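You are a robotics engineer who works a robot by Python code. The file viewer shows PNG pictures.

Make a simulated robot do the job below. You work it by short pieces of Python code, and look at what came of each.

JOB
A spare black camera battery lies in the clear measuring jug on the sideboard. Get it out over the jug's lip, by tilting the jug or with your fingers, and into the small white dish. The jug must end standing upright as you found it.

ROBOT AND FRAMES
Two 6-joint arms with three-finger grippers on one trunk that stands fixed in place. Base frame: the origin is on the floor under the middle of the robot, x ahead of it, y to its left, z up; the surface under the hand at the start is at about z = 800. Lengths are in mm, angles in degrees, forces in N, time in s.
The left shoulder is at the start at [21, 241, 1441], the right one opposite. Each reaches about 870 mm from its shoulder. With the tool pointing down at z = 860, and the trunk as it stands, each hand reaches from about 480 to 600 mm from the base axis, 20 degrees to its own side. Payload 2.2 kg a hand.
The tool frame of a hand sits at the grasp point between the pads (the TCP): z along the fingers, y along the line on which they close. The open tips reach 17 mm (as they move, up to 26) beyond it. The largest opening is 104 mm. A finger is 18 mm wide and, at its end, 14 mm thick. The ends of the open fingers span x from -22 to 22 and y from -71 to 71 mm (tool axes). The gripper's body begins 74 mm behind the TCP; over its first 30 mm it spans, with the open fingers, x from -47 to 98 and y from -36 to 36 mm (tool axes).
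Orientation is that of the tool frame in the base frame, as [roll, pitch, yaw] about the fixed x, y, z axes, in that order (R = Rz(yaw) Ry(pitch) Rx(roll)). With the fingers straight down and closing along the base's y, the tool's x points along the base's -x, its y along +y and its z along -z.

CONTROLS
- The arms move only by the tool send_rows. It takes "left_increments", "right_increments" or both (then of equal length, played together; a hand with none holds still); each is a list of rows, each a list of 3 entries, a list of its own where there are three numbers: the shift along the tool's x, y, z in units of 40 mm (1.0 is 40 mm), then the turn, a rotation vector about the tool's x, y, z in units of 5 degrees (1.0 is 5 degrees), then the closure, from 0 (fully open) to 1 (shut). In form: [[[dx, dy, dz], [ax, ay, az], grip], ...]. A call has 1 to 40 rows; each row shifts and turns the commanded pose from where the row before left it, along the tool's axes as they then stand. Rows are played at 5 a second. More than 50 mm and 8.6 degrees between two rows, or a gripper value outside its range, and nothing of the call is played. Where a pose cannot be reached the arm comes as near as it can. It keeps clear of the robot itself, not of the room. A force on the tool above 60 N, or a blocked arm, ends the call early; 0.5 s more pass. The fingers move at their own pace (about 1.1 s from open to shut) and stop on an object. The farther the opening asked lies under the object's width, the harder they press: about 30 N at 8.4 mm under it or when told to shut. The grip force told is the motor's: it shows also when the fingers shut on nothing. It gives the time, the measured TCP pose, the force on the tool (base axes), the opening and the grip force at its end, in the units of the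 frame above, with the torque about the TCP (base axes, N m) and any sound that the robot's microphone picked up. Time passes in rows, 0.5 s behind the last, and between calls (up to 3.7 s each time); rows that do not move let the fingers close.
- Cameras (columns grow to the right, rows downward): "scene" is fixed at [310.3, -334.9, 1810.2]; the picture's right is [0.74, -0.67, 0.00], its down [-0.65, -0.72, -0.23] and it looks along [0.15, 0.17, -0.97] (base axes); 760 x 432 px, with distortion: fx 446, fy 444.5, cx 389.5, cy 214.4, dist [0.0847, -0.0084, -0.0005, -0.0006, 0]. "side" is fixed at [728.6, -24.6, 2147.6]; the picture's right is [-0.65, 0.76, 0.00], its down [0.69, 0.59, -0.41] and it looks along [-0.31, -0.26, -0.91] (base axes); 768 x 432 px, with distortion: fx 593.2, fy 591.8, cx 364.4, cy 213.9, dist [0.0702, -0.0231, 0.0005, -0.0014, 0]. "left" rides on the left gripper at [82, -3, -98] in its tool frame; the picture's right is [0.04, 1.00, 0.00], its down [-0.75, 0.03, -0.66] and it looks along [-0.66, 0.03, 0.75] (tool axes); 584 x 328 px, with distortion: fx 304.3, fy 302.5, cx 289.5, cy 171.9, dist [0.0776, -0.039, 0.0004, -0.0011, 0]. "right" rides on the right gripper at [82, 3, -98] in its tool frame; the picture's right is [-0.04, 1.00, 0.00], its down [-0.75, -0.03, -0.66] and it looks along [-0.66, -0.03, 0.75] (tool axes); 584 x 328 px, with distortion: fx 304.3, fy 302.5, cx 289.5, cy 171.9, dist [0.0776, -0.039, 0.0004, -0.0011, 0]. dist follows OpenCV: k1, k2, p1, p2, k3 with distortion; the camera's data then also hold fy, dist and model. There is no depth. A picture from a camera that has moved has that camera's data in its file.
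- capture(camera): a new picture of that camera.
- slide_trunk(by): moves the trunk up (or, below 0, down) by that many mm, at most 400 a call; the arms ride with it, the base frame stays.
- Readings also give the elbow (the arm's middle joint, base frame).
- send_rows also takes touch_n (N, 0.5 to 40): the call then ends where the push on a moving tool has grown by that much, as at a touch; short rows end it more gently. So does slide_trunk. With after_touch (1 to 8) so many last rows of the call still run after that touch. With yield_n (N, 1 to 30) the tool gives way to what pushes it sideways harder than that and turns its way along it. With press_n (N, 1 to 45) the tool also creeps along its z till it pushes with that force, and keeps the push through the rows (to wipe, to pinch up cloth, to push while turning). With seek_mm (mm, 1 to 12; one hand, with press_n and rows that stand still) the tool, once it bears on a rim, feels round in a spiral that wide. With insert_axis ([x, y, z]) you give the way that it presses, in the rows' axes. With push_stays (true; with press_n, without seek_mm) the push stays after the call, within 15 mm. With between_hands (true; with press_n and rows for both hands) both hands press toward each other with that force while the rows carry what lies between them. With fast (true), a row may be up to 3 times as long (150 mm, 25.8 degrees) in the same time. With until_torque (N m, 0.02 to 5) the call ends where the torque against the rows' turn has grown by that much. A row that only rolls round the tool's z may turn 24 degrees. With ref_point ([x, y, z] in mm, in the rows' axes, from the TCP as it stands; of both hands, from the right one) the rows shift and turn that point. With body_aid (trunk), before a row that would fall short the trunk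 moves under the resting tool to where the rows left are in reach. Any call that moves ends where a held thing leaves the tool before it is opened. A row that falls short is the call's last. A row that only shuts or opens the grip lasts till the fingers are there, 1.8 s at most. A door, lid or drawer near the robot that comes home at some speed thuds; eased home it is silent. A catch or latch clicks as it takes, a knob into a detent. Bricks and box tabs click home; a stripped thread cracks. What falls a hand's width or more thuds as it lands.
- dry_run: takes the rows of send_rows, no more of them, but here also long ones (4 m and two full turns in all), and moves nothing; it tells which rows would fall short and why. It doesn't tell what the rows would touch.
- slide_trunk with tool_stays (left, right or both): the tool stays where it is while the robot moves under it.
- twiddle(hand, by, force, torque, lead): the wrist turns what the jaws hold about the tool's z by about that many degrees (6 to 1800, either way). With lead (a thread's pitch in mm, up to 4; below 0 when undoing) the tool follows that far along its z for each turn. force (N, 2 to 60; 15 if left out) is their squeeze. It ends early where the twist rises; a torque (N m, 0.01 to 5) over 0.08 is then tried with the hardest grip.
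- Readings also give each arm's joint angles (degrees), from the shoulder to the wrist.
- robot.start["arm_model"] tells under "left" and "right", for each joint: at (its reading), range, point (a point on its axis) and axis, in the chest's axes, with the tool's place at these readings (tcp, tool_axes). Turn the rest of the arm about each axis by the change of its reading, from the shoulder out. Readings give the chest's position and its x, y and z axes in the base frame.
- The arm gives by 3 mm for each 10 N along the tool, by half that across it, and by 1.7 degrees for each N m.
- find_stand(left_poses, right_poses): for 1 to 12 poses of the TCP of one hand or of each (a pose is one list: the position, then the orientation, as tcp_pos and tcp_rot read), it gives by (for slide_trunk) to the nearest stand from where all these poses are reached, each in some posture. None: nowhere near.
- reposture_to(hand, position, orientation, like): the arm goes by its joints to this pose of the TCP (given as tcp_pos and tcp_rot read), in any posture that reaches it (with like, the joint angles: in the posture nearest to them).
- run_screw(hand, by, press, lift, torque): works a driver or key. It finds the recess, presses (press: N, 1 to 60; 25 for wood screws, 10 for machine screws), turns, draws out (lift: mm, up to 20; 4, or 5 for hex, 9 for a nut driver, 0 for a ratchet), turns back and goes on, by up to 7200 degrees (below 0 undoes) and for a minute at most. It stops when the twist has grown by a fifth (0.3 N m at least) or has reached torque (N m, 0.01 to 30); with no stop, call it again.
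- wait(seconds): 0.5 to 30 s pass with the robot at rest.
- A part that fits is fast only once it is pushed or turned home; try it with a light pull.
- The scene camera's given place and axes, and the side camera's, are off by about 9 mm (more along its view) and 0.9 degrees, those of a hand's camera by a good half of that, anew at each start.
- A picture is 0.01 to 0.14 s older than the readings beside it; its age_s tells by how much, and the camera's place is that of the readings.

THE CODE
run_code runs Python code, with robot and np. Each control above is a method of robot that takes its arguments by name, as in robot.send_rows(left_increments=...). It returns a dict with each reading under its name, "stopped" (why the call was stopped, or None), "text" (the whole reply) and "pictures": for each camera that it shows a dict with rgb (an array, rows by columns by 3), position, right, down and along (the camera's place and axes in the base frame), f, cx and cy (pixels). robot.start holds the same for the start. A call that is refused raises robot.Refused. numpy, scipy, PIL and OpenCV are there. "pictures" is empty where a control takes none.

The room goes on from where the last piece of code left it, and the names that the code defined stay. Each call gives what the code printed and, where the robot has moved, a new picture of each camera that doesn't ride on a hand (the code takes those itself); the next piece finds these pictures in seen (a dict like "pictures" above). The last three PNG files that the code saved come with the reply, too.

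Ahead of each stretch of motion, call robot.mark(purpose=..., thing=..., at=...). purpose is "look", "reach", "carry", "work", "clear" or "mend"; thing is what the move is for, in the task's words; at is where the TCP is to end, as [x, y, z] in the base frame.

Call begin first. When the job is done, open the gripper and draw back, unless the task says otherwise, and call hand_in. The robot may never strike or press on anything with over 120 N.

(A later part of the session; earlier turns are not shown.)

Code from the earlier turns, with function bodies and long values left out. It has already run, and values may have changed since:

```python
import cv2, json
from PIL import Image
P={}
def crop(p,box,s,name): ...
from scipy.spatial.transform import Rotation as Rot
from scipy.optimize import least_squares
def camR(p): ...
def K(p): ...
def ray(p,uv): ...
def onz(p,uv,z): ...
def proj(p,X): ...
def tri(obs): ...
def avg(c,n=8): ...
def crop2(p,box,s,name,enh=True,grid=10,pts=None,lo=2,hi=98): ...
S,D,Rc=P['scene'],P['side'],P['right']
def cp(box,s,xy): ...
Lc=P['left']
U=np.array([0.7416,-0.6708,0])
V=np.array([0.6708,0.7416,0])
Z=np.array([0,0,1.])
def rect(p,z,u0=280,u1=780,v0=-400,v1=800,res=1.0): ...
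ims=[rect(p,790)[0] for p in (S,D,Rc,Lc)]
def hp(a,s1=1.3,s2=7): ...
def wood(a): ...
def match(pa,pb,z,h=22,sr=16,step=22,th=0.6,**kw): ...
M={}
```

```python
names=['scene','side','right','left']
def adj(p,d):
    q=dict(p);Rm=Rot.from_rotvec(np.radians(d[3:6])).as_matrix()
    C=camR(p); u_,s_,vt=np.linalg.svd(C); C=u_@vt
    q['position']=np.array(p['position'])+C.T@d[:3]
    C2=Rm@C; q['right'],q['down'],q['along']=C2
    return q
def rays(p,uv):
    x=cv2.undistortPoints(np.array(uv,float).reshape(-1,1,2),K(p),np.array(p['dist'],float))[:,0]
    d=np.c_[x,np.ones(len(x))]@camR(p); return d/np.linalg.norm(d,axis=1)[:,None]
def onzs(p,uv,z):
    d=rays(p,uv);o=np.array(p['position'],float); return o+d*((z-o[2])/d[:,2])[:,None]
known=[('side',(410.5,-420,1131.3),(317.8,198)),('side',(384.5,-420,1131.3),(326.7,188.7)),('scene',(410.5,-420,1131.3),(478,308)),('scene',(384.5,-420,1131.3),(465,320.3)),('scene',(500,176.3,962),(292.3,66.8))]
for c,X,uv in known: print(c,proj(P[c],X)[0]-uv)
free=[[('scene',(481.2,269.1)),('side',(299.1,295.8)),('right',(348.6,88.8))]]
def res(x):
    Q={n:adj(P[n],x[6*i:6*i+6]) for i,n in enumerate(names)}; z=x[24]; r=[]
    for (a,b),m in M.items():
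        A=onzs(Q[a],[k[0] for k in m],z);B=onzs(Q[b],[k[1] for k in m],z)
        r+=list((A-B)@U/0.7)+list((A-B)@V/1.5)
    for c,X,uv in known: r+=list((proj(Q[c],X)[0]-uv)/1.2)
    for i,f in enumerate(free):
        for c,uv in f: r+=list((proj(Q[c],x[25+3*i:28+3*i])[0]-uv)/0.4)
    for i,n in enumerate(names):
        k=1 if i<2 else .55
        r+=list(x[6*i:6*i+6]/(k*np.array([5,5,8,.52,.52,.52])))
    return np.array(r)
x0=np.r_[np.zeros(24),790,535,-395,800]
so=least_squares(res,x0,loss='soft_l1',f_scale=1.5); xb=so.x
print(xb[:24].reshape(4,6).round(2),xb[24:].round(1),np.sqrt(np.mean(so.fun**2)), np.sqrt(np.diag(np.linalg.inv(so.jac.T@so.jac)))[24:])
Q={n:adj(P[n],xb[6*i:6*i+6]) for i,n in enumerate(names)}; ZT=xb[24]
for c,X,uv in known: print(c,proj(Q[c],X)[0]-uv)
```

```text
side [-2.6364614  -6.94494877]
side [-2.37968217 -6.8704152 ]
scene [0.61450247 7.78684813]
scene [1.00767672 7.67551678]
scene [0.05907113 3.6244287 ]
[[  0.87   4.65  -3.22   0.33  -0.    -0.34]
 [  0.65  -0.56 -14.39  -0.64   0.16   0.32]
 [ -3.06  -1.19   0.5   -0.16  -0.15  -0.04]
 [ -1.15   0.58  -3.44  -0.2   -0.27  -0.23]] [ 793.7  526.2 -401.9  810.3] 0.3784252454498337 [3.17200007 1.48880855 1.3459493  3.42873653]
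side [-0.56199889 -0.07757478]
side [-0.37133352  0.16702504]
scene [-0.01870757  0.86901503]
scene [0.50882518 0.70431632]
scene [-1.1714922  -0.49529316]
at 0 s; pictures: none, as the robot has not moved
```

```python
bs=(430,235);bd=(250,230);br=(285,0)
rim={'scene':[cp(bs,10,p) for p in [(345,340),(355,465),(415,598),(500,668),(600,702),(700,714),(830,668),(890,610),(650,96),(560,112),(490,147),(440,185),(730,108)]],
'side':[cp(bd,10,p) for p in [(450,130),(350,148),(260,200),(578,160),(645,215),(686,274),(706,380),(690,480),(640,560),(580,615),(400,657),(330,640)]],
'right':[cp(br,6,p) for p in [(392,464),(315,488),(180,582),(130,650),(530,469),(620,502),(690,570),(722,660),(720,760),(670,850),(600,912)]]}
base={'scene':[cp(bs,10,p) for p in [(287,440),(320,560),(420,660),(520,676),(620,655),(690,590),(724,480),(705,370),(340,310)]],
'side':[cp(bd,10,p) for p in [(510,390),(400,422),(330,490),(297,580),(620,425),(480,790),(400,775),(600,765),(670,700),(330,710)]],
'right':[cp(br,6,p) for p in [(340,247),(260,265),(190,312),(140,380),(430,270),(490,330),(280,625),(200,600)]]}
def fitc(obs,z0,fixz=False):
    def f(x):
        z=z0 if fixz else x[3]
        return np.concatenate([np.hypot(*(onzs(Q[c],uv,z)[:,:2]-x[:2]).T)-x[2] for c,uv in obs.items()])
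    c0=onzs(Q[list(obs)[0]],obs[list(obs)[0]],z0).mean(0)
    s=least_squares(f,[c0[0],c0[1],50,z0]); return s.x,s.fun.round(1)
RIM,e=fitc(rim,920);print(RIM,e)
BASE,e=fitc(base,795);print(BASE,e)
bs2=(295,180);bd2=(230,70)
dish={'scene':[cp(bs2,4,p) for p in [(73,622),(168,523),(263,620),(167,721),(100,692),(236,551),(102,552),(235,690)]],'side':[cp(bd2,3,p) for p in [(521,464),(645,464),(582,407),(582,521)]]}
DISH,e=fitc(dish,830);print(DISH,e)
def circ(c,z=None,r=None,n=72):
    t=np.linspace(0,2*np.pi,n);r=r or c[2]
    return np.c_[c[0]+r*np.cos(t),c[1]+r*np.sin(t),np.full(n,c[3] if z is None else z)]
print('spout',onz(Q['scene'],cp(bs,10,(1015,320)),RIM[3]),onz(Q['side'],cp(bd,10,(122,510)),RIM[3]),onz(Q['right'],cp(br,6,(235,1020)),RIM[3]))
for z in (905,910,915,920,925):
    print(z)
    for c,b,s,pts in [('scene',bs,10,[(335,443),(150,510),(380,550),(175,617)]),('side',bd,10,[(680,245),(800,200),(710,340),(835,296)]),('right',br,6,[(510,440),(605,280),(615,485),(715,340)])]:
        print(c,[onz(Q[c],cp(b,s,p),z)[:2].round(1).tolist() for p in pts])
crop2(Q['scene'],(300,300,375,370),12,'a.png',enh=False,pts=[(circ(DISH),(255,0,0))])
crop2(Q['side'],(390,195,460,255),12,'b.png',enh=False,pts=[(circ(DISH),(255,0,0))])
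```

```text
[ 509.67015378 -418.29898685   59.59965197  939.43741191] [-0.1 -0.6  1.1  0.7 -0.6  0.3 -0.1 -1.  -0.2 -1.6 -2.8 -2.8  0.3  0.3
  0.1 -0.1  0.5 -0.3 -0.2 -1.   0.2  0.8  1.8  1.2  0.5  0.5  0.1 -0.5
 -0.3  0.1  0.5  0.3  0.   1.5  1.2  0.1]
[ 510.15854513 -418.2407003    49.23483256  794.81855541] [-0.3 -0.5  1.  -0.3  0.7  0.2 -0.5  0.3 -1.   1.   0.3 -0.4 -0.7  0.1
 -0.   1.   1.   0.5 -0.5  0.  -0.3 -0.6 -0.1 -0.1 -0.5 -0.2  0. ]
[ 197.55441693 -291.60431648   50.35257251  828.43931555] [-0.4 -0.3  0.   0.  -0.8 -0.4  0.   0.2 -0.3  0.7  0.6  0.5]
spout [ 572.28795374 -454.53621244  939.43741191] [ 573.64952204 -449.66611746  939.43741191] [ 576.54608762 -448.85444135  939.43741191]
905
scene [[464.5, -385.2], [427.8, -369.8], [456.2, -406.3], [416.7, -388.3]]
side [[443.1, -411.2], [417.3, -398.1], [455.4, -390.7], [429.3, -376.5]]
right [[461.7, -397.9], [433.0, -385.2], [471.8, -376.5], [444.7, -363.3]]
910
scene [[463.7, -385.0], [427.1, -369.6], [455.4, -406.0], [416.1, -388.0]]
side [[444.2, -409.6], [418.6, -396.6], [456.5, -389.2], [430.5, -375.1]]
right [[459.6, -399.2], [431.2, -386.7], [469.4, -378.1], [442.8, -365.1]]
915
scene [[462.8, -384.7], [426.4, -369.5], [454.6, -405.6], [415.5, -387.7]]
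side [[445.4, -408.1], [419.8, -395.1], [457.6, -387.7], [431.7, -373.7]]
right [[457.4, -400.5], [429.5, -388.1], [467.1, -379.7], [440.9, -366.9]]
920
scene [[461.9, -384.4], [425.8, -369.3], [453.7, -405.2], [414.9, -387.5]]
side [[446.5, -406.5], [421.1, -393.6], [458.7, -386.2], [432.9, -372.3]]
right [[455.2, -401.8], [427.7, -389.6], [464.8, -381.3], [438.9, -368.7]]
925
scene [[461.1, -384.2], [425.1, -369.1], [452.9, -404.8], [414.3, -387.2]]
side [[447.7, -405.0], [422.3, -392.0], [459.8, -384.8], [434.1, -370.9]]
right [[453.0, -403.0], [426.0, -391.1], [462.5, -382.8], [437.0, -370.5]]
at 0 s; pictures: a.png, b.png
```

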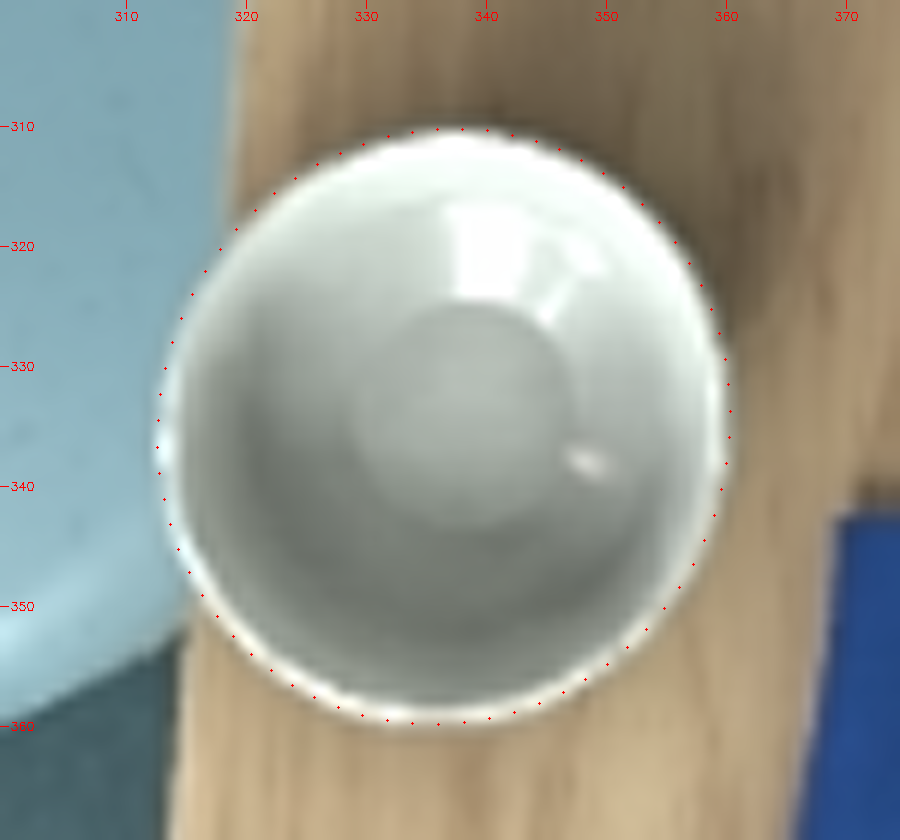

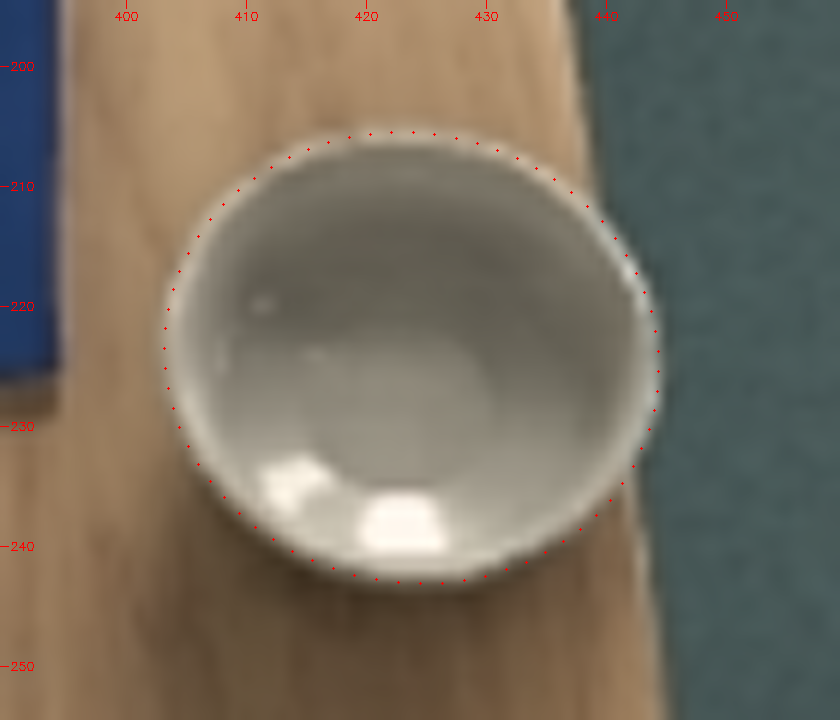

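```python
JC=np.array([509.9,-418.3,0]); 
def jf(az): 
    a=np.radians(az); return np.array([np.cos(a),np.sin(a),0]),np.array([-np.sin(a),np.cos(a),0])
def onplane(p,uv,n,X0):
    o,d=ray(p,uv); return o+d*((X0-o)@n)/(d@n)
s_,t_=jf(-24.5)
def loc(X): return np.round([(X-JC)@s_,(X-JC)@t_,X[2]],1).tolist()
for z in (920,925,930):
    print(z)
    for c,b,s,pts in [('scene',bs,10,[(335,443),(150,510),(380,550),(175,617)]),('side',bd,10,[(680,245),(800,200),(710,340),(835,296)]),('right',br,6,[(510,440),(605,280),(615,485),(715,340)])]:
        print(c,[loc(onz(Q[c],cp(b,s,p),z))[:2] for p in pts])
def local_enh(p,box,s,name,g=6,pts=None):
    q=dict(p);a=p['f32'];bl=cv2.GaussianBlur(a,(0,0),12)
    # chroma ratio brings out the grey plastic over the wood
    r=np.log(a[...,2]+1)-np.log(a[...,0]+1); l=np.log(a.mean(2)+1)
    rr=r[box[1]:box[3],box[0]:box[2]];ll=l[box[1]:box[3],box[0]:box[2]]
    q['f32']=np.repeat((r-0.55*l)[...,None],3,2)
    crop2(q,box,s,name,pts=pts,lo=1,hi=97)
local_enh(Q['right'],(350,0,420,90),10,'a.png')
local_enh(Q['side'],(310,240,350,285),20,'b.png')
local_enh(Q['scene'],(430,270,470,305),20,'c.png')
print('bottle top',tri([(Q['side'],(287,168)),(Q['scene'],(497,434))]))
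print('bottle base',onz(Q['side'],(290,184),ZT),onz(Q['scene'],(495,419),ZT))
for nm,uv in [('front1',(320,280)),('front2',(310,425)),('back1',(521,200)),('back2',(524,320)),('spoon0',(385,292)),('spoon1',(384,229)),('brush0',(348,288)),('brush1',(360,213)),('cl',(369,343)),('cl',(423,345)),('cl',(362,400)),('cl',(417,403))]:
    print(nm,onz(Q['scene'],uv,ZT).round())
```

```text
920
scene [[-57.7, 10.9], [-96.9, 9.7], [-56.5, -11.4], [-99.2, -11.3]]
side [[-62.6, -15.6], [-91.1, -14.3], [-59.9, 7.9], [-89.1, 9.9]]
right [[-56.6, -7.6], [-86.7, -8.0], [-56.4, 15.0], [-85.1, 15.7]]
925
scene [[-58.6, 10.8], [-97.5, 9.6], [-57.4, -11.4], [-99.9, -11.3]]
side [[-62.2, -13.7], [-90.6, -12.4], [-59.5, 9.7], [-88.6, 11.7]]
right [[-58.1, -9.7], [-87.7, -10.0], [-57.9, 12.6], [-86.1, 13.3]]
930
scene [[-59.5, 10.7], [-98.2, 9.5], [-58.3, -11.4], [-100.5, -11.3]]
side [[-61.8, -11.8], [-90.0, -10.5], [-59.1, 11.5], [-88.1, 13.5]]
right [[-59.5, -11.8], [-88.7, -12.1], [-59.3, 10.2], [-87.2, 10.9]]
bottle top (array([ 311. , -643.5,  850.7]), [[-0.1, -0.0], [-0.2, -0.1]])
bottle base [ 321.58517528 -631.48510018  793.73253904] [ 328.58892976 -639.75409923  793.73253904]
front1 [ 244. -175.  794.]
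front2 [  37. -389.  794.]
back1 [ 713. -351.  794.]
back2 [ 519. -544.  794.]
spoon0 [ 334. -294.  794.]
spoon1 [ 429. -185.  794.]
brush0 [ 278. -231.  794.]
brush1 [ 414. -119.  794.]
cl [ 234. -351.  794.]
cl [ 318. -434.  794.]
cl [ 147. -427.  794.]
cl [ 229. -509.  794.]
at 0 s; pictures: a.png, b.png, c.png
```

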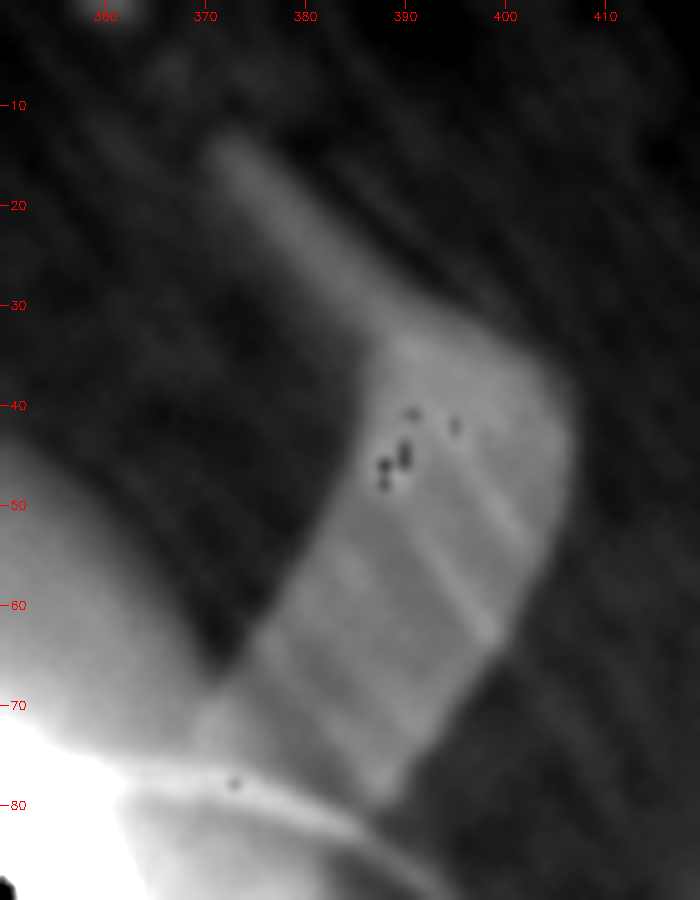

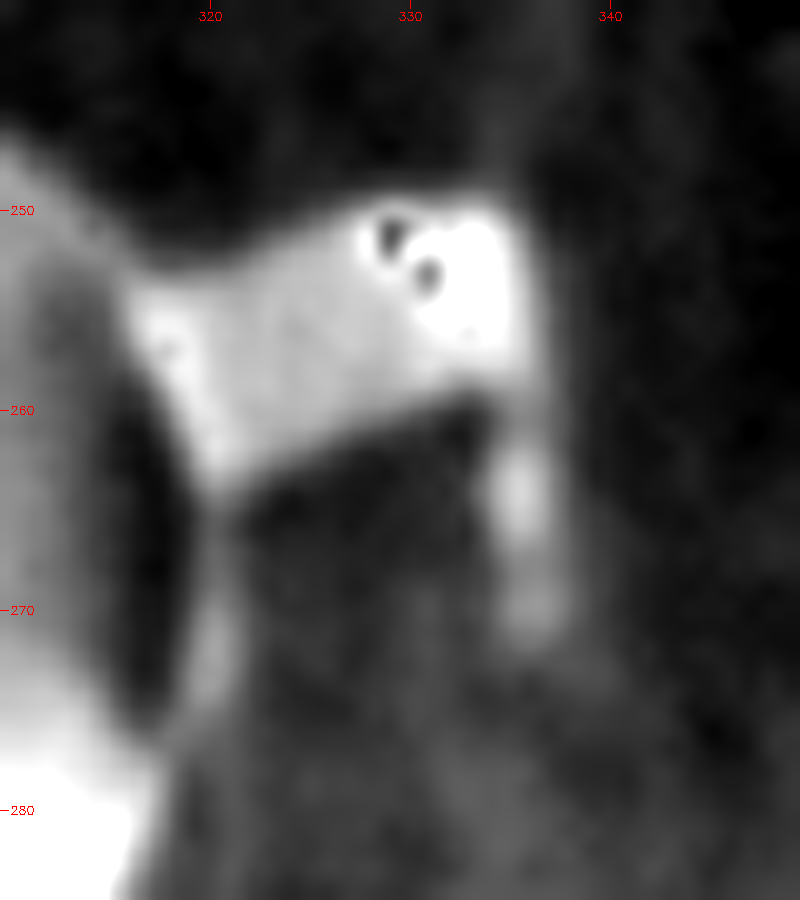

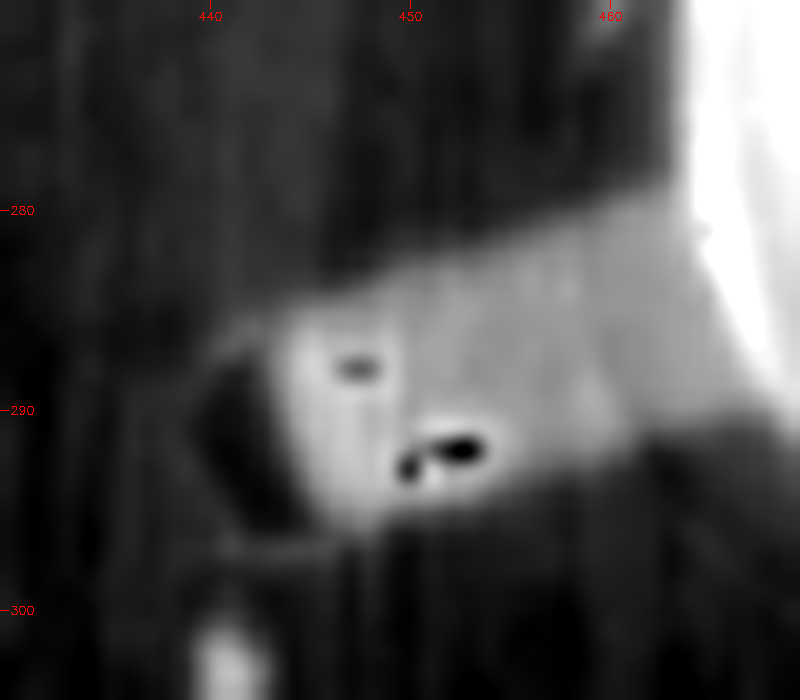

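```python
for c,uv,tt in [('right',(370,14),-9),('right',(378,25),-10),('right',(386,35),-10),('right',(385,43),-11),('right',(380,57),-11),('right',(374,12),9),('right',(390,28),10),('right',(404,35),11),('right',(407,44),11),('right',(403,58),11),('side',(336.5,273),9),('side',(338,268),9),('side',(333.5,260),10),('side',(335,249.5),-10),('side',(328,249),-10)]:
    print(c,uv,loc(onplane(Q[c],uv,t_,JC+tt*t_)))
for z in (830,850,870,900,915): print(z,loc(onz(Q['scene'],(439.5,293),z)),loc(onz(Q['scene'],(443.8,291),z)))
AM=robot.start['arm_model']['right']
CH0=np.array(robot.start['chest position']);CA=np.array(robot.start['chest axes']).T
idx=[0,1,3,4,5,6]
q0=np.array(AM['at'])[idx];QR=np.array(AM['range'])[idx];PT=np.array(AM['point'])[idx];AX=np.array(AM['axis'])[idx];AX/=np.linalg.norm(AX,axis=1)[:,None]
def rotm(a,t):
    Kk=np.array([[0,-a[2],a[1]],[a[2],0,-a[0]],[-a[1],a[0],0]]);return np.eye(3)+np.sin(t)*Kk+(1-np.cos(t))*Kk@Kk
TA=Rot.from_matrix(np.array(AM['tool_axes']).T).as_matrix()
def fk(q,dz=0,full=False):
    Rm=np.eye(3);p=np.zeros(3);pts=[]
    for i in range(6):
        pts.append(Rm@PT[i]+p)
        r=rotm(AX[i],np.radians(q[i]-q0[i])); p=Rm@(PT[i]-r@PT[i])+p; Rm=Rm@r
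    o=CH0+[0,0,dz]
    X=o+CA@(Rm@np.array(AM['tcp'])+p);Rt=CA@Rm@TA
    return (X,Rt,[o+CA@k for k in pts]) if full else (X,Rt)
print(fk(q0,0,True))
def ik(X,Rt,qs,dz=0,bound=True):
    def f(q):
        x,r=fk(q,dz); return np.r_[x-X,200*Rot.from_matrix(r@Rt.T).as_rotvec()]
    if bound: s=least_squares(f,np.clip(qs,QR[:,0]+.01,QR[:,1]-.01),bounds=(QR[:,0],QR[:,1]),max_nfev=60)
    else: s=least_squares(f,qs,method='lm',max_nfev=400)
    return s.x,np.linalg.norm(s.fun)
rng=np.random.default_rng(0)
def ikall(X,Rt,dz=0,n=12):
    out=[]
    for a in ([20,20,80],[-38,125,100]):
      for b in ([0,-60,0],[0,60,0],[110,-60,0],[-110,-60,0],[110,60,0],[-110,60,0]):
        q,e=ik(X,Rt,np.array(a+b,float),dz,False); q=(q+180)%360-180
        if e>1: continue
        for qq in (q,(np.array([q[0],q[1],q[2],q[3]+180,-q[4],q[5]+180])+180)%360-180):
            if all(abs(qq-o).max()>3 for o in out) and qq[2]>0: out.append(qq)
    return out
def marg(q): return np.minimum(q-QR[:,0],QR[:,1]-q).min()
```

```text
right (370, 14) [-93.5, -9.0, 824.9]
right (378, 25) [-93.9, -10.0, 873.7]
right (386, 35) [-94.5, -10.0, 910.5]
right (385, 43) [-89.6, -11.0, 921.9]
right (380, 57) [-77.7, -11.0, 929.9]
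right (374, 12) [-91.5, 9.0, 779.7]
right (390, 28) [-94.1, 10.0, 859.3]
right (404, 35) [-100.0, 11.0, 901.9]
right (407, 44) [-96.6, 11.0, 920.3]
right (403, 58) [-85.5, 11.0, 930.5]
side (336.5, 273) [-93.1, 9.0, 817.8]
side (338, 268) [-98.3, 9.0, 847.5]
side (333.5, 260) [-89.9, 10.0, 913.8]
side (335, 249.5) [-102.4, -10.0, 918.2]
side (328, 249) [-86.6, -10.0, 938.4]
830 [-100.5, 0.2, 830.0] [-90.2, 1.4, 830.0]
850 [-102.9, -0.0, 850.0] [-92.8, 1.1, 850.0]
870 [-105.3, -0.3, 870.0] [-95.4, 0.9, 870.0]
900 [-108.8, -0.7, 900.0] [-99.3, 0.4, 900.0]
915 [-110.6, -0.8, 915.0] [-101.2, 0.2, 915.0]
(array([ 396.87944, -485.61238, 1149.2418 ]), array([[-1.00000297e+00, -1.40049872e-03,  3.00356362e-04],
       [-1.40030251e-03,  9.99999060e-01, -2.97208274e-04],
       [-2.99898224e-04, -2.98749643e-04, -1.00000384e+00]]), [array([  20.76884, -170.19223, 1441.6284 ]), array([  20.79724, -241.19223, 1441.6213 ]), array([ 165.18848, -523.54818, 1576.29014]), array([ 250.21496, -527.90784, 1513.45114]), array([ 396.87356, -485.53384, 1361.44349]), array([ 396.81956, -485.5283 , 1306.44321])])
at 0 s; pictures: none, as the robot has not moved
```

```python
np.set_printoptions(suppress=True,linewidth=170)
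AZ=-24.6
def Rz(a): return Rot.from_euler('z',a,degrees=True).as_matrix()
def Ry(a): return Rot.from_euler('y',a,degrees=True).as_matrix()
def Rx(a): return Rot.from_euler('x',a,degrees=True).as_matrix()
J0=np.array([509.9,-418.3,ZT])
LIP=np.array([72,0,145.5])
def grasp(kind,phi,flip):
    c,s=np.cos(np.radians(phi)),np.sin(np.radians(phi))
    if kind=='in': z=np.array([c,0,-s]);y=np.array([0,1,0.])
    if kind=='sideL': z=np.array([0,c,-s]);y=np.array([-1,0,0.])
    if kind=='sideR': z=np.array([0,-c,-s]);y=np.array([1,0,0.])
    if flip: y=-y
    return np.array([-97,0,95.]),np.c_[np.cross(y,z),y,z]
def tool(Jp,JR,g): return Jp+JR@g[0],JR@g[1]
def pour(psi,th,lipz=840,back=20):
    JR=Rz(psi)@Ry(th); L=np.array([DISH[0],DISH[1],lipz])-back*jf(psi)[0]
    return L-JR@LIP,JR
import time;t0=time.time()
for kind in ['in','sideL','sideR']:
  for phi in [0,20,45,70]:
    for dz in (0,-150):
        g=grasp(kind,phi,0);X,Rt=tool(J0,Rz(AZ),g)
        print(kind,phi,dz,[q.round().astype(int).tolist() for q in ikall(X,Rt,dz) if marg(np.r_[q[:5],0])>-3])
print(time.time()-t0)
```

```text
in 0 0 [[-10, 5, 64, -139, -41, 153], [-10, 5, 64, 41, 41, -27]]
in 0 -150 [[-22, 9, 104, -98, -28, 109], [-22, 9, 104, 82, 28, -71]]
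in 20 0 [[-16, 8, 84, -82, -22, 98], [-16, 8, 84, 98, 22, -82]]
in 20 -150 [[-22, 14, 116, -38, -38, 55], [-22, 14, 116, 142, 38, -125]]
in 45 0 [[-13, 13, 96, -14, -44, 39], [-13, 13, 96, 166, 44, -141]]
in 45 -150 [[-13, 22, 122, -4, -70, 37]]
in 70 0 [[-2, 17, 93, 9, -73, 27]]
in 70 -150 [[1, 27, 115, 18, -97, 33], [1, 27, 115, -162, 97, -147]]
sideL 0 0 []
sideL 0 -150 [[4, 38, 58, 132, -86, -111], [4, 38, 58, -48, 86, 69]]
sideL 20 0 [[20, 30, 24, 104, -85, -128], [20, 30, 24, -76, 85, 52]]
sideL 20 -150 [[-2, 45, 76, 119, -72, -97], [-2, 45, 76, -61, 72, 83]]
sideL 45 0 [[5, 32, 64, 81, -71, -95], [5, 32, 64, -99, 71, 85]]
sideL 45 -150 [[-2, 49, 92, 91, -71, -72], [-2, 49, 92, -89, 71, 108]]
sideL 70 0 [[6, 28, 78, 47, -79, -74], [6, 28, 78, -133, 79, 106]]
sideL 70 -150 [[6, 40, 101, 58, -93, -56], [6, 40, 101, -122, 93, 124], [-63, 140, 101, 11, 15, 67]]
sideR 0 0 []
sideR 0 -150 [[30, -5, 43, -86, -117, 109], [30, -5, 43, 94, 117, -71]]
sideR 20 0 []
sideR 20 -150 [[24, -5, 66, -72, -115, 100], [24, -5, 66, 108, 115, -80]]
sideR 45 0 [[23, 0, 55, -40, -98, 116], [23, 0, 55, 140, 98, -64]]
sideR 45 -150 []
sideR 70 0 [[15, 9, 75, -10, -97, 111]]
sideR 70 -150 []
3.393117666244507
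at 0 s; pictures: none, as the robot has not moved
```

```python
t0=time.time()
for kind,phis in [('in',[0,20,40]),('sideL',[0,20,45])]:
  for phi in phis:
    for dz in (0,-120):
        g=grasp(kind,phi,0)
        print(kind,phi,dz)
        for psi in [-150,-120,-90,-60,-25,10,45,80,110]:
            X,Rt=tool(*pour(psi,115),g)
            so_=[(q.round().astype(int).tolist(),fk(q,dz,True)[2][4].round().astype(int).tolist()) for q in ikall(X,Rt,dz) if marg(np.r_[q[:5],0])>-5]
            if so_: print('    ',psi,[k[0] for k in so_],'wrist',so_[0][1])
print(time.time()-t0)
```

```text
in 0 0
     -150 [[-56, 62, 142, 21, -49, -158], [-56, 62, 142, -159, 49, 22]] wrist [115, -339, 1207]
     -120 [[-61, 90, 137, 32, -29, -170], [-61, 90, 137, -148, 29, 10]] wrist [150, -373, 1206]
     -90 [[-42, 69, 131, 70, -57, 120], [-42, 69, 131, -110, 57, -60], [-64, 111, 131, -123, 15, -25], [-64, 111, 131, 57, -15, 155]] wrist [198, -387, 1207]
     -60 [[-25, 48, 127, 68, -93, 87], [-25, 48, 127, -112, 93, -93], [-68, 132, 127, 108, -10, 91], [-68, 132, 127, -72, 10, -89]] wrist [245, -374, 1207]
     -25 [[-70, 152, 124, 134, -13, 48], [-70, 152, 124, -46, 13, -132]] wrist [284, -332, 1207]
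     80 [[-25, -18, 135, -43, -105, -101], [-25, -18, 135, 137, 105, 79]] wrist [214, -198, 1207]
     110 [[-35, -20, 141, -37, -89, -128], [-35, -20, 141, 143, 89, 52]] wrist [165, -202, 1207]
in 0 -120
     -25 [[-43, 137, 137, 121, -35, 61], [-43, 137, 137, -59, 35, -119]] wrist [284, -332, 1207]
in 20 0
     -150 [[-70, 67, 135, -30, -20, -113], [-70, 67, 135, 150, 20, 67]] wrist [63, -369, 1165]
     -90 [[-46, 73, 119, 107, -45, 86], [-46, 73, 119, -73, 45, -94], [-69, 107, 119, -5, 20, -148]] wrist [198, -447, 1165]
     -60 [[-20, 47, 112, 87, -96, 77], [-20, 47, 112, -93, 96, -103]] wrist [275, -426, 1165]
in 20 -120
     -25 [[-54, 145, 122, 157, -49, 27], [-54, 145, 122, -23, 49, -153]] wrist [339, -357, 1165]
in 40 0
     -150 [[-67, 50, 123, -148, -14, -8], [-67, 50, 123, 32, 14, 172]] wrist [26, -391, 1104]
     -120 [[-61, 66, 114, 164, -30, 40], [-61, 66, 114, -16, 30, -140]] wrist [99, -463, 1104]
     -90 [[-37, 57, 104, 123, -67, 67], [-37, 57, 104, -57, 67, -113]] wrist [198, -490, 1104]
     -60 [[-14, 40, 96, 99, -109, 69], [-14, 40, 96, -81, 109, -111]] wrist [297, -463, 1104]
in 40 -120
     -60 [[-20, 64, 113, 122, -94, 78], [-20, 64, 113, -58, 94, -102], [-56, 116, 113, 167, -62, 34], [-56, 116, 113, -13, 62, -146]] wrist [297, -463, 1104]
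     -25 [[-66, 151, 108, -7, 69, -168]] wrist [377, -375, 1104]
sideL 0 0
     -150 [[-44, -27, 105, -133, -58, -118], [-44, -27, 105, 47, 58, 62]] wrist [87, -111, 1015]
     -120 [[-54, -11, 110, 32, 42, 83], [-54, -11, 110, -148, -42, -97]] wrist [11, -190, 1015]
     -90 [[-57, 12, 109, 16, 38, 109], [-57, 12, 109, -164, -38, -71]] wrist [-15, -297, 1015]
     -60 [[-54, 33, 104, -3, 46, 135]] wrist [17, -403, 1015]
     -25 [[-41, 43, 92, 149, -69, -17], [-41, 43, 92, -31, 69, 163]] wrist [113, -486, 1014]
     10 [[-17, 37, 80, 122, -105, -1], [-17, 37, 80, -58, 105, 179]] wrist [240, -500, 1014]
sideL 0 -120
     -120 [[-66, -21, 135, 24, 27, 85], [-66, -21, 135, -156, -27, -95]] wrist [11, -190, 1015]
     -90 [[-71, 23, 134, -137, -33, -95], [-71, 23, 134, 43, 33, 85]] wrist [-15, -297, 1015]
     10 [[-31, 60, 103, 145, -88, 1], [-31, 60, 103, -35, 88, -179]] wrist [240, -500, 1014]
sideL 20 0
     -150 [[-47, -16, 101, 33, 57, 78], [-47, -16, 101, -147, -57, -102]] wrist [36, -155, 984]
     -120 [[-53, 2, 103, 18, 50, 101], [-53, 2, 103, -162, -50, -79]] wrist [-11, -254, 984]
     -90 [[-52, 22, 99, 2, 53, 126]] wrist [-2, -363, 984]
     -60 [[-44, 35, 91, 162, -67, -31], [-44, 35, 91, -18, 67, 149]] wrist [61, -453, 984]
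     -25 [[-25, 37, 78, 137, -96, -10], [-25, 37, 78, -43, 96, 170]] wrist [178, -503, 984]
sideL 20 -120
     -120 [[-66, 4, 129, -154, -38, -88], [-66, 4, 129, 26, 38, 92]] wrist [-11, -254, 984]
     -90 [[-69, 41, 125, 31, 47, 103], [-69, 41, 125, -149, -47, -77]] wrist [-2, -363, 984]
     -60 [[-68, 67, 116, -158, -59, -60], [-68, 67, 116, 22, 59, 120]] wrist [61, -453, 984]
     -25 [[-43, 62, 104, 162, -77, -15], [-43, 62, 104, -18, 77, 165]] wrist [178, -503, 984]
     10 [[-12, 41, 93, -45, 117, -164], [-12, 41, 93, 135, -117, 16]] wrist [302, -476, 984]
sideL 45 0
     -150 [[-48, -1, 95, 18, 62, 94], [-48, -1, 95, -162, -62, -86]] wrist [0, -233, 951]
     -120 [[-48, 16, 92, 3, 64, 117]] wrist [-3, -339, 951]
     -90 [[-41, 29, 85, -14, 75, 139], [-41, 29, 85, 166, -75, -41]] wrist [47, -433, 951]
     -60 [[-27, 33, 75, 147, -96, -21], [-27, 33, 75, -33, 96, 159]] wrist [138, -489, 951]
sideL 45 -120
     -150 [[-61, -3, 123, 20, 48, 89], [-61, -3, 123, -160, -48, -91]] wrist [0, -233, 951]
     -120 [[-63, 28, 120, 20, 53, 104], [-63, 28, 120, -160, -53, -76]] wrist [-3, -339, 951]
     -90 [[-60, 50, 112, -169, -63, -56], [-60, 50, 112, 11, 63, 124]] wrist [47, -433, 951]
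     -60 [[-45, 55, 102, -11, 78, 153]] wrist [138, -489, 951]
     -25 [[-19, 42, 91, 144, -110, 5], [-19, 42, 91, -36, 110, -175]] wrist [263, -487, 951]
     110 [[-13, -24, 99, -130, -115, -164], [-13, -24, 99, 50, 115, 16]] wrist [290, -107, 951]
21.483855962753296
at 0 s; pictures: none, as the robot has not moved
```

```python
b1,b2=onz(Q['scene'],(520,100),ZT),onz(Q['scene'],(523.3,320),ZT); b3,b4=onz(Q['side'],(259.7,340),ZT),onz(Q['side'],(259.7,140),ZT)
d=(b1-b4);d/=np.linalg.norm(d);WN=np.array([d[1],-d[0],0]);print(WN,[round(b@WN,1) for b in (b1,b2,b3,b4)])
print('socket',tri([(Q['scene'],(535,233)),(Q['right'],(338.5,180))]),tri([(Q['scene'],(548.5,226.5)),(Q['right'],(344.5,219)),(Q['side'],(245,311))]))
WD=b4@WN
def handpts(X,Rt,w=52):
    L=[(x,y,z) for x in(-22,22) for y in (-w-19,w+19) for z in (17,-30)]+[(x,y,z) for x in(-47,98) for y in (-36,36) for z in (-74,-115)]
    return X+np.array(L)@Rt.T
for phi,dz in [(30,0),(35,0),(25,-60),(20,-100)]:
  for back,up in [(70,0),(110,0),(90,40)]:
    g=grasp('sideL',phi,0);X,Rt=tool(J0,Rz(AZ),g)
    qg,e=ik(X,Rt,[10,32,50,95,-75,-105],dz)
    Xp=X-back*Rt[:,2]+[0,0,up]
    qp,e2=ik(Xp,Rt,qg,dz)
    print(phi,dz,back,up,qg.round(),round(e,1),qp.round(),Xp.round())
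    o=[]
    for t in np.linspace(0,1,11):
        x,r,pts=fk(q0+(qp-q0)*t,dz,True);h=handpts(x,r)
        o.append([WD-pts[4]@WN,WD-(h@WN).max(),h[:,2].min(),*x])
    o=np.array(o);print('    min wall wrist/hand',o[:,0].min().round(),o[:,1].min().round())
    if phi==30 and back==110: print(o.round())
  for psi in (-25,-35,-45):
    print('   pour',psi,[ik(*tool(*pour(psi,th),g),[-25,37,78,137,-96,-10],dz)[0].round().tolist() for th in (95,115,130)])
```

```text
[ 0.70603761 -0.70817434  0.        ] [np.float64(752.3), np.float64(750.3), np.float64(750.2), np.float64(752.3)]
socket (array([ 645.6, -418.5,  886. ]), [[-0.1, -0.0], [-0.1, 0.1]]) (array([ 645.2, -420. ,  966.4]), [[0.2, -0.4], [0.0, -0.4], [0.0, -0.2]])
30 0 70 0 [  10.   31.   47.   98.  -76. -113.] 0.0 [   6.   39.   51.  105.  -79. -112.] [ 396. -433.  924.]
    min wall wrist/hand 43.0 -28.0
30 0 110 0 [  10.   31.   47.   98.  -76. -113.] 0.0 [   4.   44.   51.  110.  -81. -113.] [ 382. -465.  944.]
    min wall wrist/hand 40.0 -27.0
[[ 128.   62. 1132.  397. -486. 1149.]
 [  99.   27. 1136.  405. -524. 1157.]
 [  75.    1. 1132.  404. -558. 1157.]
 [  57.  -17. 1120.  399. -587. 1148.]
 [  46.  -26. 1099.  389. -606. 1131.]
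 [  40.  -27. 1070.  380. -615. 1106.]
 [  40.  -20. 1037.  371. -612. 1074.]
 [  45.   -5. 1000.  367. -595. 1039.]
 [  55.   17.  966.  367. -565. 1003.]
 [  70.   43.  936.  372. -521.  971.]
 [  89.   68.  896.  382. -465.  944.]]
30 0 90 40 [  10.   31.   47.   98.  -76. -113.] 0.0 [  -1.   46.   62.  112.  -77. -105.] [ 389. -449.  974.]
    min wall wrist/hand 56.0 -3.0
   pour -25 [[-30.0, 38.0, 87.0, 127.0, -97.0, -28.0], [-17.0, 33.0, 71.0, 131.0, -109.0, -8.0], [-7.0, 30.0, 56.0, 132.0, -115.0, 4.0]]
   pour -35 [[-36.0, 38.0, 91.0, 133.0, -87.0, -31.0], [-23.0, 35.0, 75.0, 138.0, -99.0, -12.0], [-12.0, 31.0, 59.0, 140.0, -108.0, 1.0]]
   pour -45 [[-41.0, 38.0, 94.0, 139.0, -77.0, -35.0], [-29.0, 36.0, 79.0, 145.0, -90.0, -17.0], [-19.0, 32.0, 64.0, 148.0, -100.0, -4.0]]
35 0 70 0 [   8.   32.   53.   93.  -73. -107.] 0.0 [   3.   41.   59.  102.  -76. -105.] [ 398. -430.  929.]
    min wall wrist/hand 55.0 -16.0
35 0 110 0 [   8.   32.   53.   93.  -73. -107.] 0.0 [   0.   46.   60.  107.  -77. -106.] [ 384. -460.  952.]
    min wall wrist/hand 53.0 -12.0
35 0 90 40 [   8.   32.   53.   93.  -73. -107.] 0.0 [ -3.  48.  69. 109. -74. -99.] [ 391. -445.  980.]
    min wall wrist/hand 67.0 7.0
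   pour -25 [[-27.0, 37.0, 86.0, 124.0, -102.0, -26.0], [-13.0, 32.0, 68.0, 128.0, -115.0, -8.0], [-7.0, 30.0, 58.0, 133.0, -115.0, 5.0]]
   pour -35 [[-32.0, 38.0, 89.0, 130.0, -92.0, -29.0], [-19.0, 33.0, 72.0, 135.0, -106.0, -11.0], [-8.0, 30.0, 53.0, 137.0, -115.0, 0.0]]
   pour -45 [[-38.0, 38.0, 92.0, 136.0, -82.0, -33.0], [-26.0, 34.0, 76.0, 142.0, -97.0, -16.0], [-15.0, 31.0, 58.0, 145.0, -107.0, -4.0]]
25 -60 70 0 [   4.   36.   60.  107.  -76. -106.] 0.0 [   1.   44.   60.  115.  -79. -108.] [ 395. -436.  918.]
    min wall wrist/hand 54.0 -3.0
25 -60 110 0 [   4.   36.   60.  107.  -76. -106.] 0.0 [  -1.   49.   58.  120.  -82. -109.] [ 380. -469.  935.]
    min wall wrist/hand 47.0 -5.0
25 -60 90 40 [   4.   36.   60.  107.  -76. -106.] 0.0 [  -5.   52.   68.  123.  -77. -104.] [ 388. -452.  967.]
    min wall wrist/hand 62.0 16.0
   pour -25 [[-42.0, 51.0, 102.0, 142.0, -82.0, -30.0], [-28.0, 44.0, 89.0, 144.0, -94.0, -6.0], [-18.0, 38.0, 77.0, 144.0, -101.0, 10.0]]
   pour -35 [[-48.0, 52.0, 105.0, 149.0, -72.0, -37.0], [-36.0, 46.0, 93.0, 151.0, -84.0, -13.0], [-26.0, 41.0, 81.0, 152.0, -92.0, 4.0]]
   pour -45 [[-53.0, 51.0, 108.0, 156.0, -63.0, -43.0], [-42.0, 47.0, 96.0, 159.0, -75.0, -21.0], [-33.0, 42.0, 85.0, 160.0, -84.0, -4.0]]
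20 -100 70 0 [   2.   39.   65.  114.  -76. -104.] 0.0 [  -1.   47.   63.  123.  -80. -107.] [ 394. -438.  913.]
    min wall wrist/hand 56.0 8.0
20 -100 110 0 [   2.   39.   65.  114.  -76. -104.] 0.0 [  -2.   51.   60.  127.  -83. -109.] [ 379. -472.  926.]
    min wall wrist/hand 48.0 4.0
20 -100 90 40 [   2.   39.   65.  114.  -76. -104.] 0.0 [  -7.   55.   70.  132.  -77. -105.] [ 386. -455.  960.]
    min wall wrist/hand 63.0 24.0
   pour -25 [[-55.0, 67.0, 111.0, 161.0, -69.0, -44.0], [-39.0, 56.0, 100.0, 156.0, -81.0, -12.0], [-28.0, 47.0, 90.0, 153.0, -88.0, 9.0]]
   pour -35 [[-57.0, 62.0, 113.0, 164.0, -63.0, -48.0], [-45.0, 57.0, 103.0, 164.0, -73.0, -20.0], [-36.0, 51.0, 94.0, 163.0, -79.0, -1.0]]
   pour -45 [[-58.0, 55.0, 114.0, 164.0, -58.0, -49.0], [-45.0, 51.0, 102.0, 164.0, -70.0, -23.0], [-37.0, 48.0, 93.0, 164.0, -77.0, -5.0]]
at 0 s; pictures: none, as the robot has not moved
```

```python
g=grasp('sideL',30,0);Xg,Rg=tool(J0,Rz(AZ),g)
def evalpath(qw,show=False):
    o=[]
    for t in np.linspace(0,1,11):
        x,r,pts=fk(q0+(qw-q0)*t,0,True);h=handpts(x,r)
        o.append([WD-pts[4]@WN,WD-(h@WN).max(),h[:,2].min(),*x,*pts[4],*pts[2]])
    o=np.array(o)
    if show: print(o.round())
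    return o[:,0].min().round(),o[:,1].min().round(),np.linalg.norm(np.diff(o[:,3:6],axis=0),axis=1).sum().round()
for phi in (30,45,60):
  for Xw in ([370,-450,1040],[370,-450,1090],[350,-430,1060],[350,-400,1060],[370,-410,1090],[340,-450,1090]):
    Rw=Rz(AZ)@grasp('sideL',phi,0)[1]
    qw,e=ik(np.array(Xw,float),Rw,[-10,55,95,110,-70,-80])
    print(phi,Xw,qw.round(),round(e,1),evalpath(qw))
```

```text
30 [370, -450, 1040] [ -13.   59.   78.  127.  -69. -101.] 0.0 (np.float64(81.0), np.float64(37.0), np.float64(171.0))
30 [370, -450, 1090] [ -22.   71.   86.  140.  -62. -102.] 0.0 (np.float64(92.0), np.float64(55.0), np.float64(94.0))
30 [350, -430, 1060] [ -25.   68.   88.  138.  -59. -104.] 0.0 (np.float64(104.0), np.float64(60.0), np.float64(131.0))
30 [350, -400, 1060] [ -26.   67.   94.  136.  -54. -100.] 0.0 (np.float64(115.0), np.float64(62.0), np.float64(147.0))
30 [370, -410, 1090] [-24.  71.  93. 138. -55. -98.] 0.0 (np.float64(111.0), np.float64(62.0), np.float64(114.0))
30 [340, -450, 1090] [ -40.   85.   89.  164.  -55. -120.] 2.4 (np.float64(106.0), np.float64(62.0), np.float64(91.0))
45 [370, -450, 1040] [-16.  65.  89. 113. -62. -86.] 0.0 (np.float64(100.0), np.float64(45.0), np.float64(153.0))
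45 [370, -450, 1090] [-29.  84.  95. 135. -49. -92.] 0.0 (np.float64(110.0), np.float64(61.0), np.float64(79.0))
45 [350, -430, 1060] [-31.  80.  98. 130. -46. -91.] 0.0 (np.float64(120.0), np.float64(62.0), np.float64(120.0))
45 [350, -400, 1060] [-29.  77. 103. 122. -45. -83.] 0.0 (np.float64(126.0), np.float64(62.0), np.float64(141.0))
45 [370, -410, 1090] [-27.  81. 102. 126. -47. -83.] 0.0 (np.float64(124.0), np.float64(62.0), np.float64(108.0))
45 [340, -450, 1090] [ -37.   90.   94.  148.  -48. -103.] 17.3 (np.float64(111.0), np.float64(62.0), np.float64(90.0))
60 [370, -450, 1040] [-14.  66.  97.  92. -65. -68.] 0.0 (np.float64(114.0), np.float64(49.0), np.float64(155.0))
60 [370, -450, 1090] [-23.  84. 102. 109. -53. -68.] 0.0 (np.float64(122.0), np.float64(59.0), np.float64(85.0))
60 [350, -430, 1060] [-27.  81. 105. 104. -49. -65.] 0.0 (np.float64(127.0), np.float64(62.0), np.float64(124.0))
60 [350, -400, 1060] [-22.  74. 110.  93. -55. -57.] 0.0 (np.float64(128.0), np.float64(62.0), np.float64(149.0))
60 [370, -410, 1090] [-17.  75. 108.  96. -59. -57.] 0.0 (np.float64(128.0), np.float64(62.0), np.float64(119.0))
60 [340, -450, 1090] [-30.  90. 102. 117. -49. -72.] 18.8 (np.float64(124.0), np.float64(62.0), np.float64(93.0))
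at 0 s; pictures: none, as the robot has not moved
```

```python
def eul(Rm): return Rot.from_matrix(Rm).as_euler('xyz',degrees=True)
def mat(e): return Rot.from_euler('xyz',e,degrees=True).as_matrix()
def pose(r): return np.array(r['right_tcp_pos'],float),mat(r['right_tcp_rot'])
def torows(cur,poses,grips):
    rows=[];X,Rm=cur
    if np.isscalar(grips): grips=[grips]*len(poses)
    for (x,r),gq in zip(poses,grips):
        rows.append([(Rm.T@(x-X)/40).tolist(),(Rot.from_matrix(Rm.T@r).as_rotvec(degrees=True)/5).tolist(),float(gq)]);X,Rm=x,r
    return rows
def slerp(A,B,t): return A@Rot.from_rotvec(Rot.from_matrix(A.T@B).as_rotvec()*t).as_matrix()
def ease(n): 
    t=np.arange(1,n+1)/n; return t*t*(3-2*t)
def line(a,b,n): return [(a[0]+(b[0]-a[0])*t,slerp(a[1],b[1],t)) for t in ease(n)]
cur=pose(robot.start)
Xpre=Xg-65*Rg[:,2]
r=robot.dry_run(right_increments=torows(cur,line(cur,(Xpre,Rg),18),0.5));print(r['text'])
Xw=np.array([368,-432,1050.]);Rw=Rz(AZ)@grasp('sideL',48,0)[1]
qw,e=ik(Xw,Rw,[-10,55,95,110,-70,-80]);print(qw.round(),e,evalpath(qw,True),eul(Rw))
```

```text
right hand would fall short: row 9, 10, 11, 12, 13, 14, 15, 16, 17 (row 9: joint 4 at its end (1 is at the shoulder); short by 10.0 mm and 4.0 degrees; another posture of the arm reaches the last pose; with body_aid the robot looks for a place from which the rows are in reach)
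[[ 128.   62. 1132.  397. -486. 1149.  397. -486. 1361.  165. -524. 1576.]
 [ 122.   57. 1122.  391. -492. 1144.  387. -505. 1355.  144. -541. 1558.]
 [ 117.   55. 1110.  386. -497. 1136.  376. -522. 1347.  123. -556. 1537.]
 [ 114.   55. 1098.  381. -499. 1128.  365. -537. 1336.  103. -568. 1514.]
 [ 113.   58. 1084.  376. -498. 1118.  354. -550. 1322.   84. -577. 1488.]
 [ 113.   62. 1071.  372. -494. 1107.  344. -560. 1307.   66. -582. 1461.]
 [ 115.   69. 1058.  369. -488. 1096.  334. -566. 1290.   50. -584. 1433.]
 [ 119.   79. 1047.  367. -478. 1084.  326. -570. 1271.   37. -583. 1403.]
 [ 123.   88. 1036.  366. -466. 1072.  319. -570. 1250.   25. -579. 1373.]
 [ 129.   97. 1028.  366. -450. 1061.  313. -567. 1229.   15. -571. 1342.]
 [ 137.  100. 1023.  368. -432. 1050.  309. -561. 1208.    8. -560. 1312.]]
[-19.  68.  95. 110. -58. -79.] 5.784663757155207e-13 (np.float64(113.0), np.float64(55.0), np.float64(140.0)) [ 180.    42.  -114.6]
at 0 s; pictures: scene, side
```

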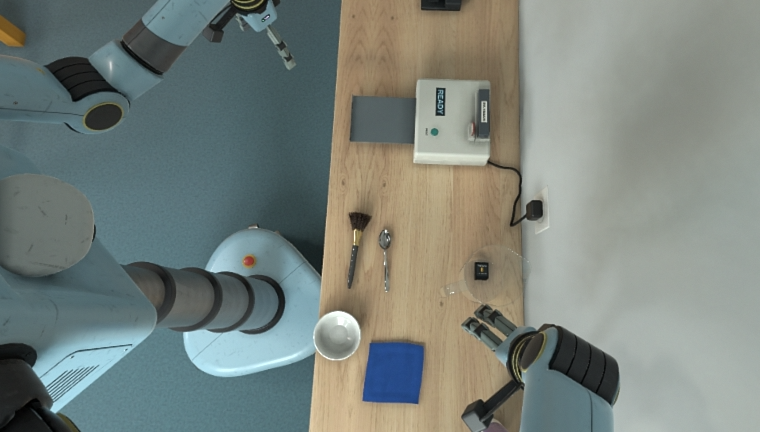

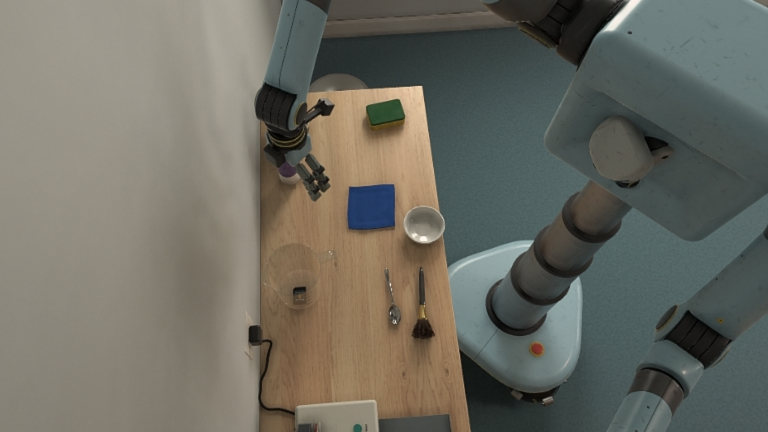

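```python
from scipy.interpolate import PchipInterpolator,CubicSpline
def track(poses,qs,dz=0,every=1):
    for i,(x,r) in enumerate(poses):
        qs,e=ik(x,r,qs,dz);w=fk(qs,dz,True)[2][4];h=handpts(x,r,15)
        if i%every==0 or i==len(poses)-1: print(i,x.round(),qs.round(),'e',round(e,1),'m',round(marg(qs)),'wall',round(WD-w@WN),round(WD-(h@WN).max()),'zmin',round(h[:,2].min()))
    return qs
q1=track(line((Xw,Rw),(Xpre,Rg),8),qw,every=2)
q1=track(line((Xpre,Rg),(Xg,Rg),4),q1,every=2)
PSI=-45
L0=J0+Rz(AZ)@LIP
def jugpose(L,psi,th):
    JR=Rz(psi)@Ry(th); return np.array(L)-JR@LIP,JR
Xp80,Rp80=tool(*pour(PSI,80,855),g)
print(Xg,Xp80)
ps=[(Xg+[0,0,40],Rg)]+line((Xg+[0,0,40],Rg),(Xp80,Rp80),8)+[tool(*pour(PSI,th,838),g) for th in (95,105,115,125,135)]
track(ps,q1)
print(robot.find_stand(right_poses=[[*x.tolist(),*eul(r).tolist()] for x,r in [(Xw,Rw),(Xpre,Rg),(Xg,Rg),ps[4],ps[8],ps[-3],ps[-1]]])['text'])
```

```text
0 [ 369. -432. 1044.] [-18.  66.  94. 109. -59. -80.] e 0.0 m 48 wall 135 99 zmin 1017
2 [ 378. -431. 1009.] [-11.  56.  85. 107. -66. -87.] e 0.0 m 49 wall 125 94 zmin 982
4 [ 389. -430.  962.] [ -3.  46.  69. 106. -73. -99.] e 0.0 m 42 wall 113 87 zmin 926
6 [ 397. -429.  927.] [   5.   40.   54.  105.  -78. -110.] e 0.0 m 37 wall 104 82 zmin 880
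7 [ 398. -429.  921.] [   6.   39.   50.  105.  -79. -112.] e 0.0 m 36 wall 103 81 zmin 873
0 [ 402. -421.  916.] [   7.   38.   50.  104.  -79. -112.] e 0.0 m 36 wall 106 85 zmin 868
2 [ 418. -386.  894.] [  10.   33.   47.   99.  -77. -113.] e 0.0 m 38 wall 120 98 zmin 846
3 [ 422. -378.  889.] [  10.   31.   47.   98.  -76. -113.] e 0.0 m 39 wall 123 101 zmin 841
[ 421.70409742 -377.92076315  888.73253904] [ 127.4947483  -221.54464785 1012.66327729]
0 [ 422. -378.  929.] [   5.   35.   60.  101.  -75. -104.] e 0.0 m 40 wall 123 101 zmin 881
1 [ 409. -371.  932.] [   2.   36.   63.  102.  -75. -100.] e 0.0 m 40 wall 132 118 zmin 881
2 [ 376. -353.  942.] [ -4.  37.  71. 106. -74. -90.] e 0.0 m 41 wall 158 159 zmin 884
3 [ 329. -328.  955.] [-13.  39.  80. 112. -73. -78.] e 0.0 m 42 wall 197 196 zmin 890
4 [ 275. -300.  971.] [-24.  41.  88. 119. -70. -68.] e 0.0 m 42 wall 245 243 zmin 904
5 [ 221. -271.  986.] [-33.  42.  96. 126. -68. -59.] e 0.0 m 33 wall 298 296 zmin 923
6 [ 173. -246. 1000.] [-42.  41. 101. 131. -66. -53.] e 0.0 m 24 wall 348 347 zmin 944
7 [ 140. -228. 1009.] [-47.  40. 104. 133. -66. -49.] e 0.0 m 19 wall 386 387 zmin 962
8 [ 127. -222. 1013.] [-49.  39. 104. 134. -66. -48.] e 0.0 m 17 wall 401 402 zmin 969
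9 [ 158. -252. 1011.] [-40.  38.  93. 139. -78. -35.] e 0.0 m 25 wall 356 361 zmin 966
10 [ 180. -274. 1014.] [-35.  37.  87. 143. -84. -26.] e 0.0 m 21 wall 329 327 zmin 954
11 [ 202. -296. 1013.] [-29.  35.  78. 145. -91. -17.] e 0.0 m 19 wall 304 296 zmin 938
12 [ 223. -317. 1005.] [-22.  33.  69. 147. -97.  -8.] e 0.0 m 17 wall 284 270 zmin 920
13 [ 243. -337.  993.] [ -15.   31.   56.  148. -104.    0.] e 0.0 m 11 wall 267 248 zmin 898
by: None
at 0 s; pictures: scene, side
```

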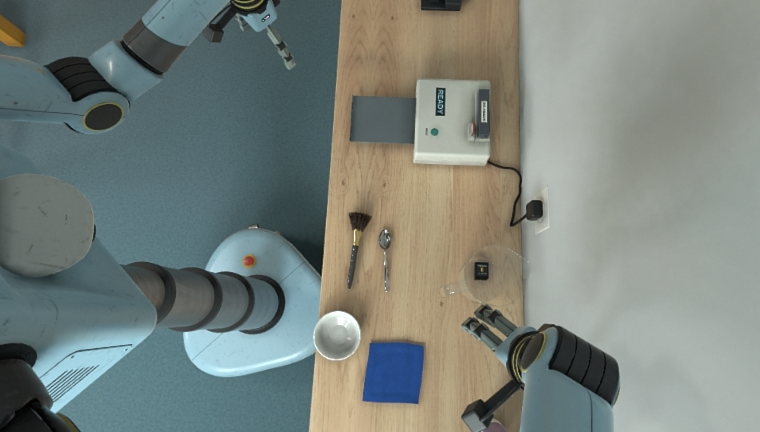

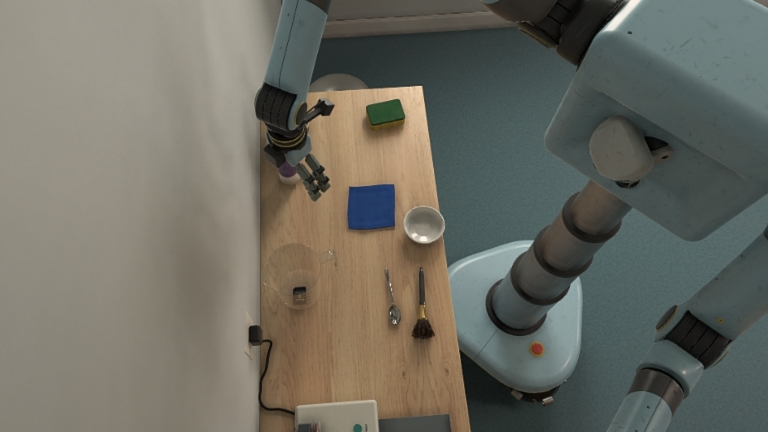

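```python
def fs(ps_): return robot.find_stand(right_poses=[[*np.round(x,1).tolist(),*eul(r).round(2).tolist()] for x,r in ps_])['text']
for nm,p_ in [('w',(Xw,Rw)),('pre',(Xpre,Rg)),('g',(Xg,Rg))]+[(i,ps[i]) for i in (0,4,8,9,10,11,12,13)]:
    print(nm,fs([p_]))
```

```text
w by: 0.0
pre by: -200.0
g by: -200.0
0 by: -200.0
4 by: 0.0
8 by: 0.0
9 by: 0.0
10 by: 0.0
11 by: -100.0
12 by: -100.0
13 by: -100.0
at 0 s; pictures: scene, side
```

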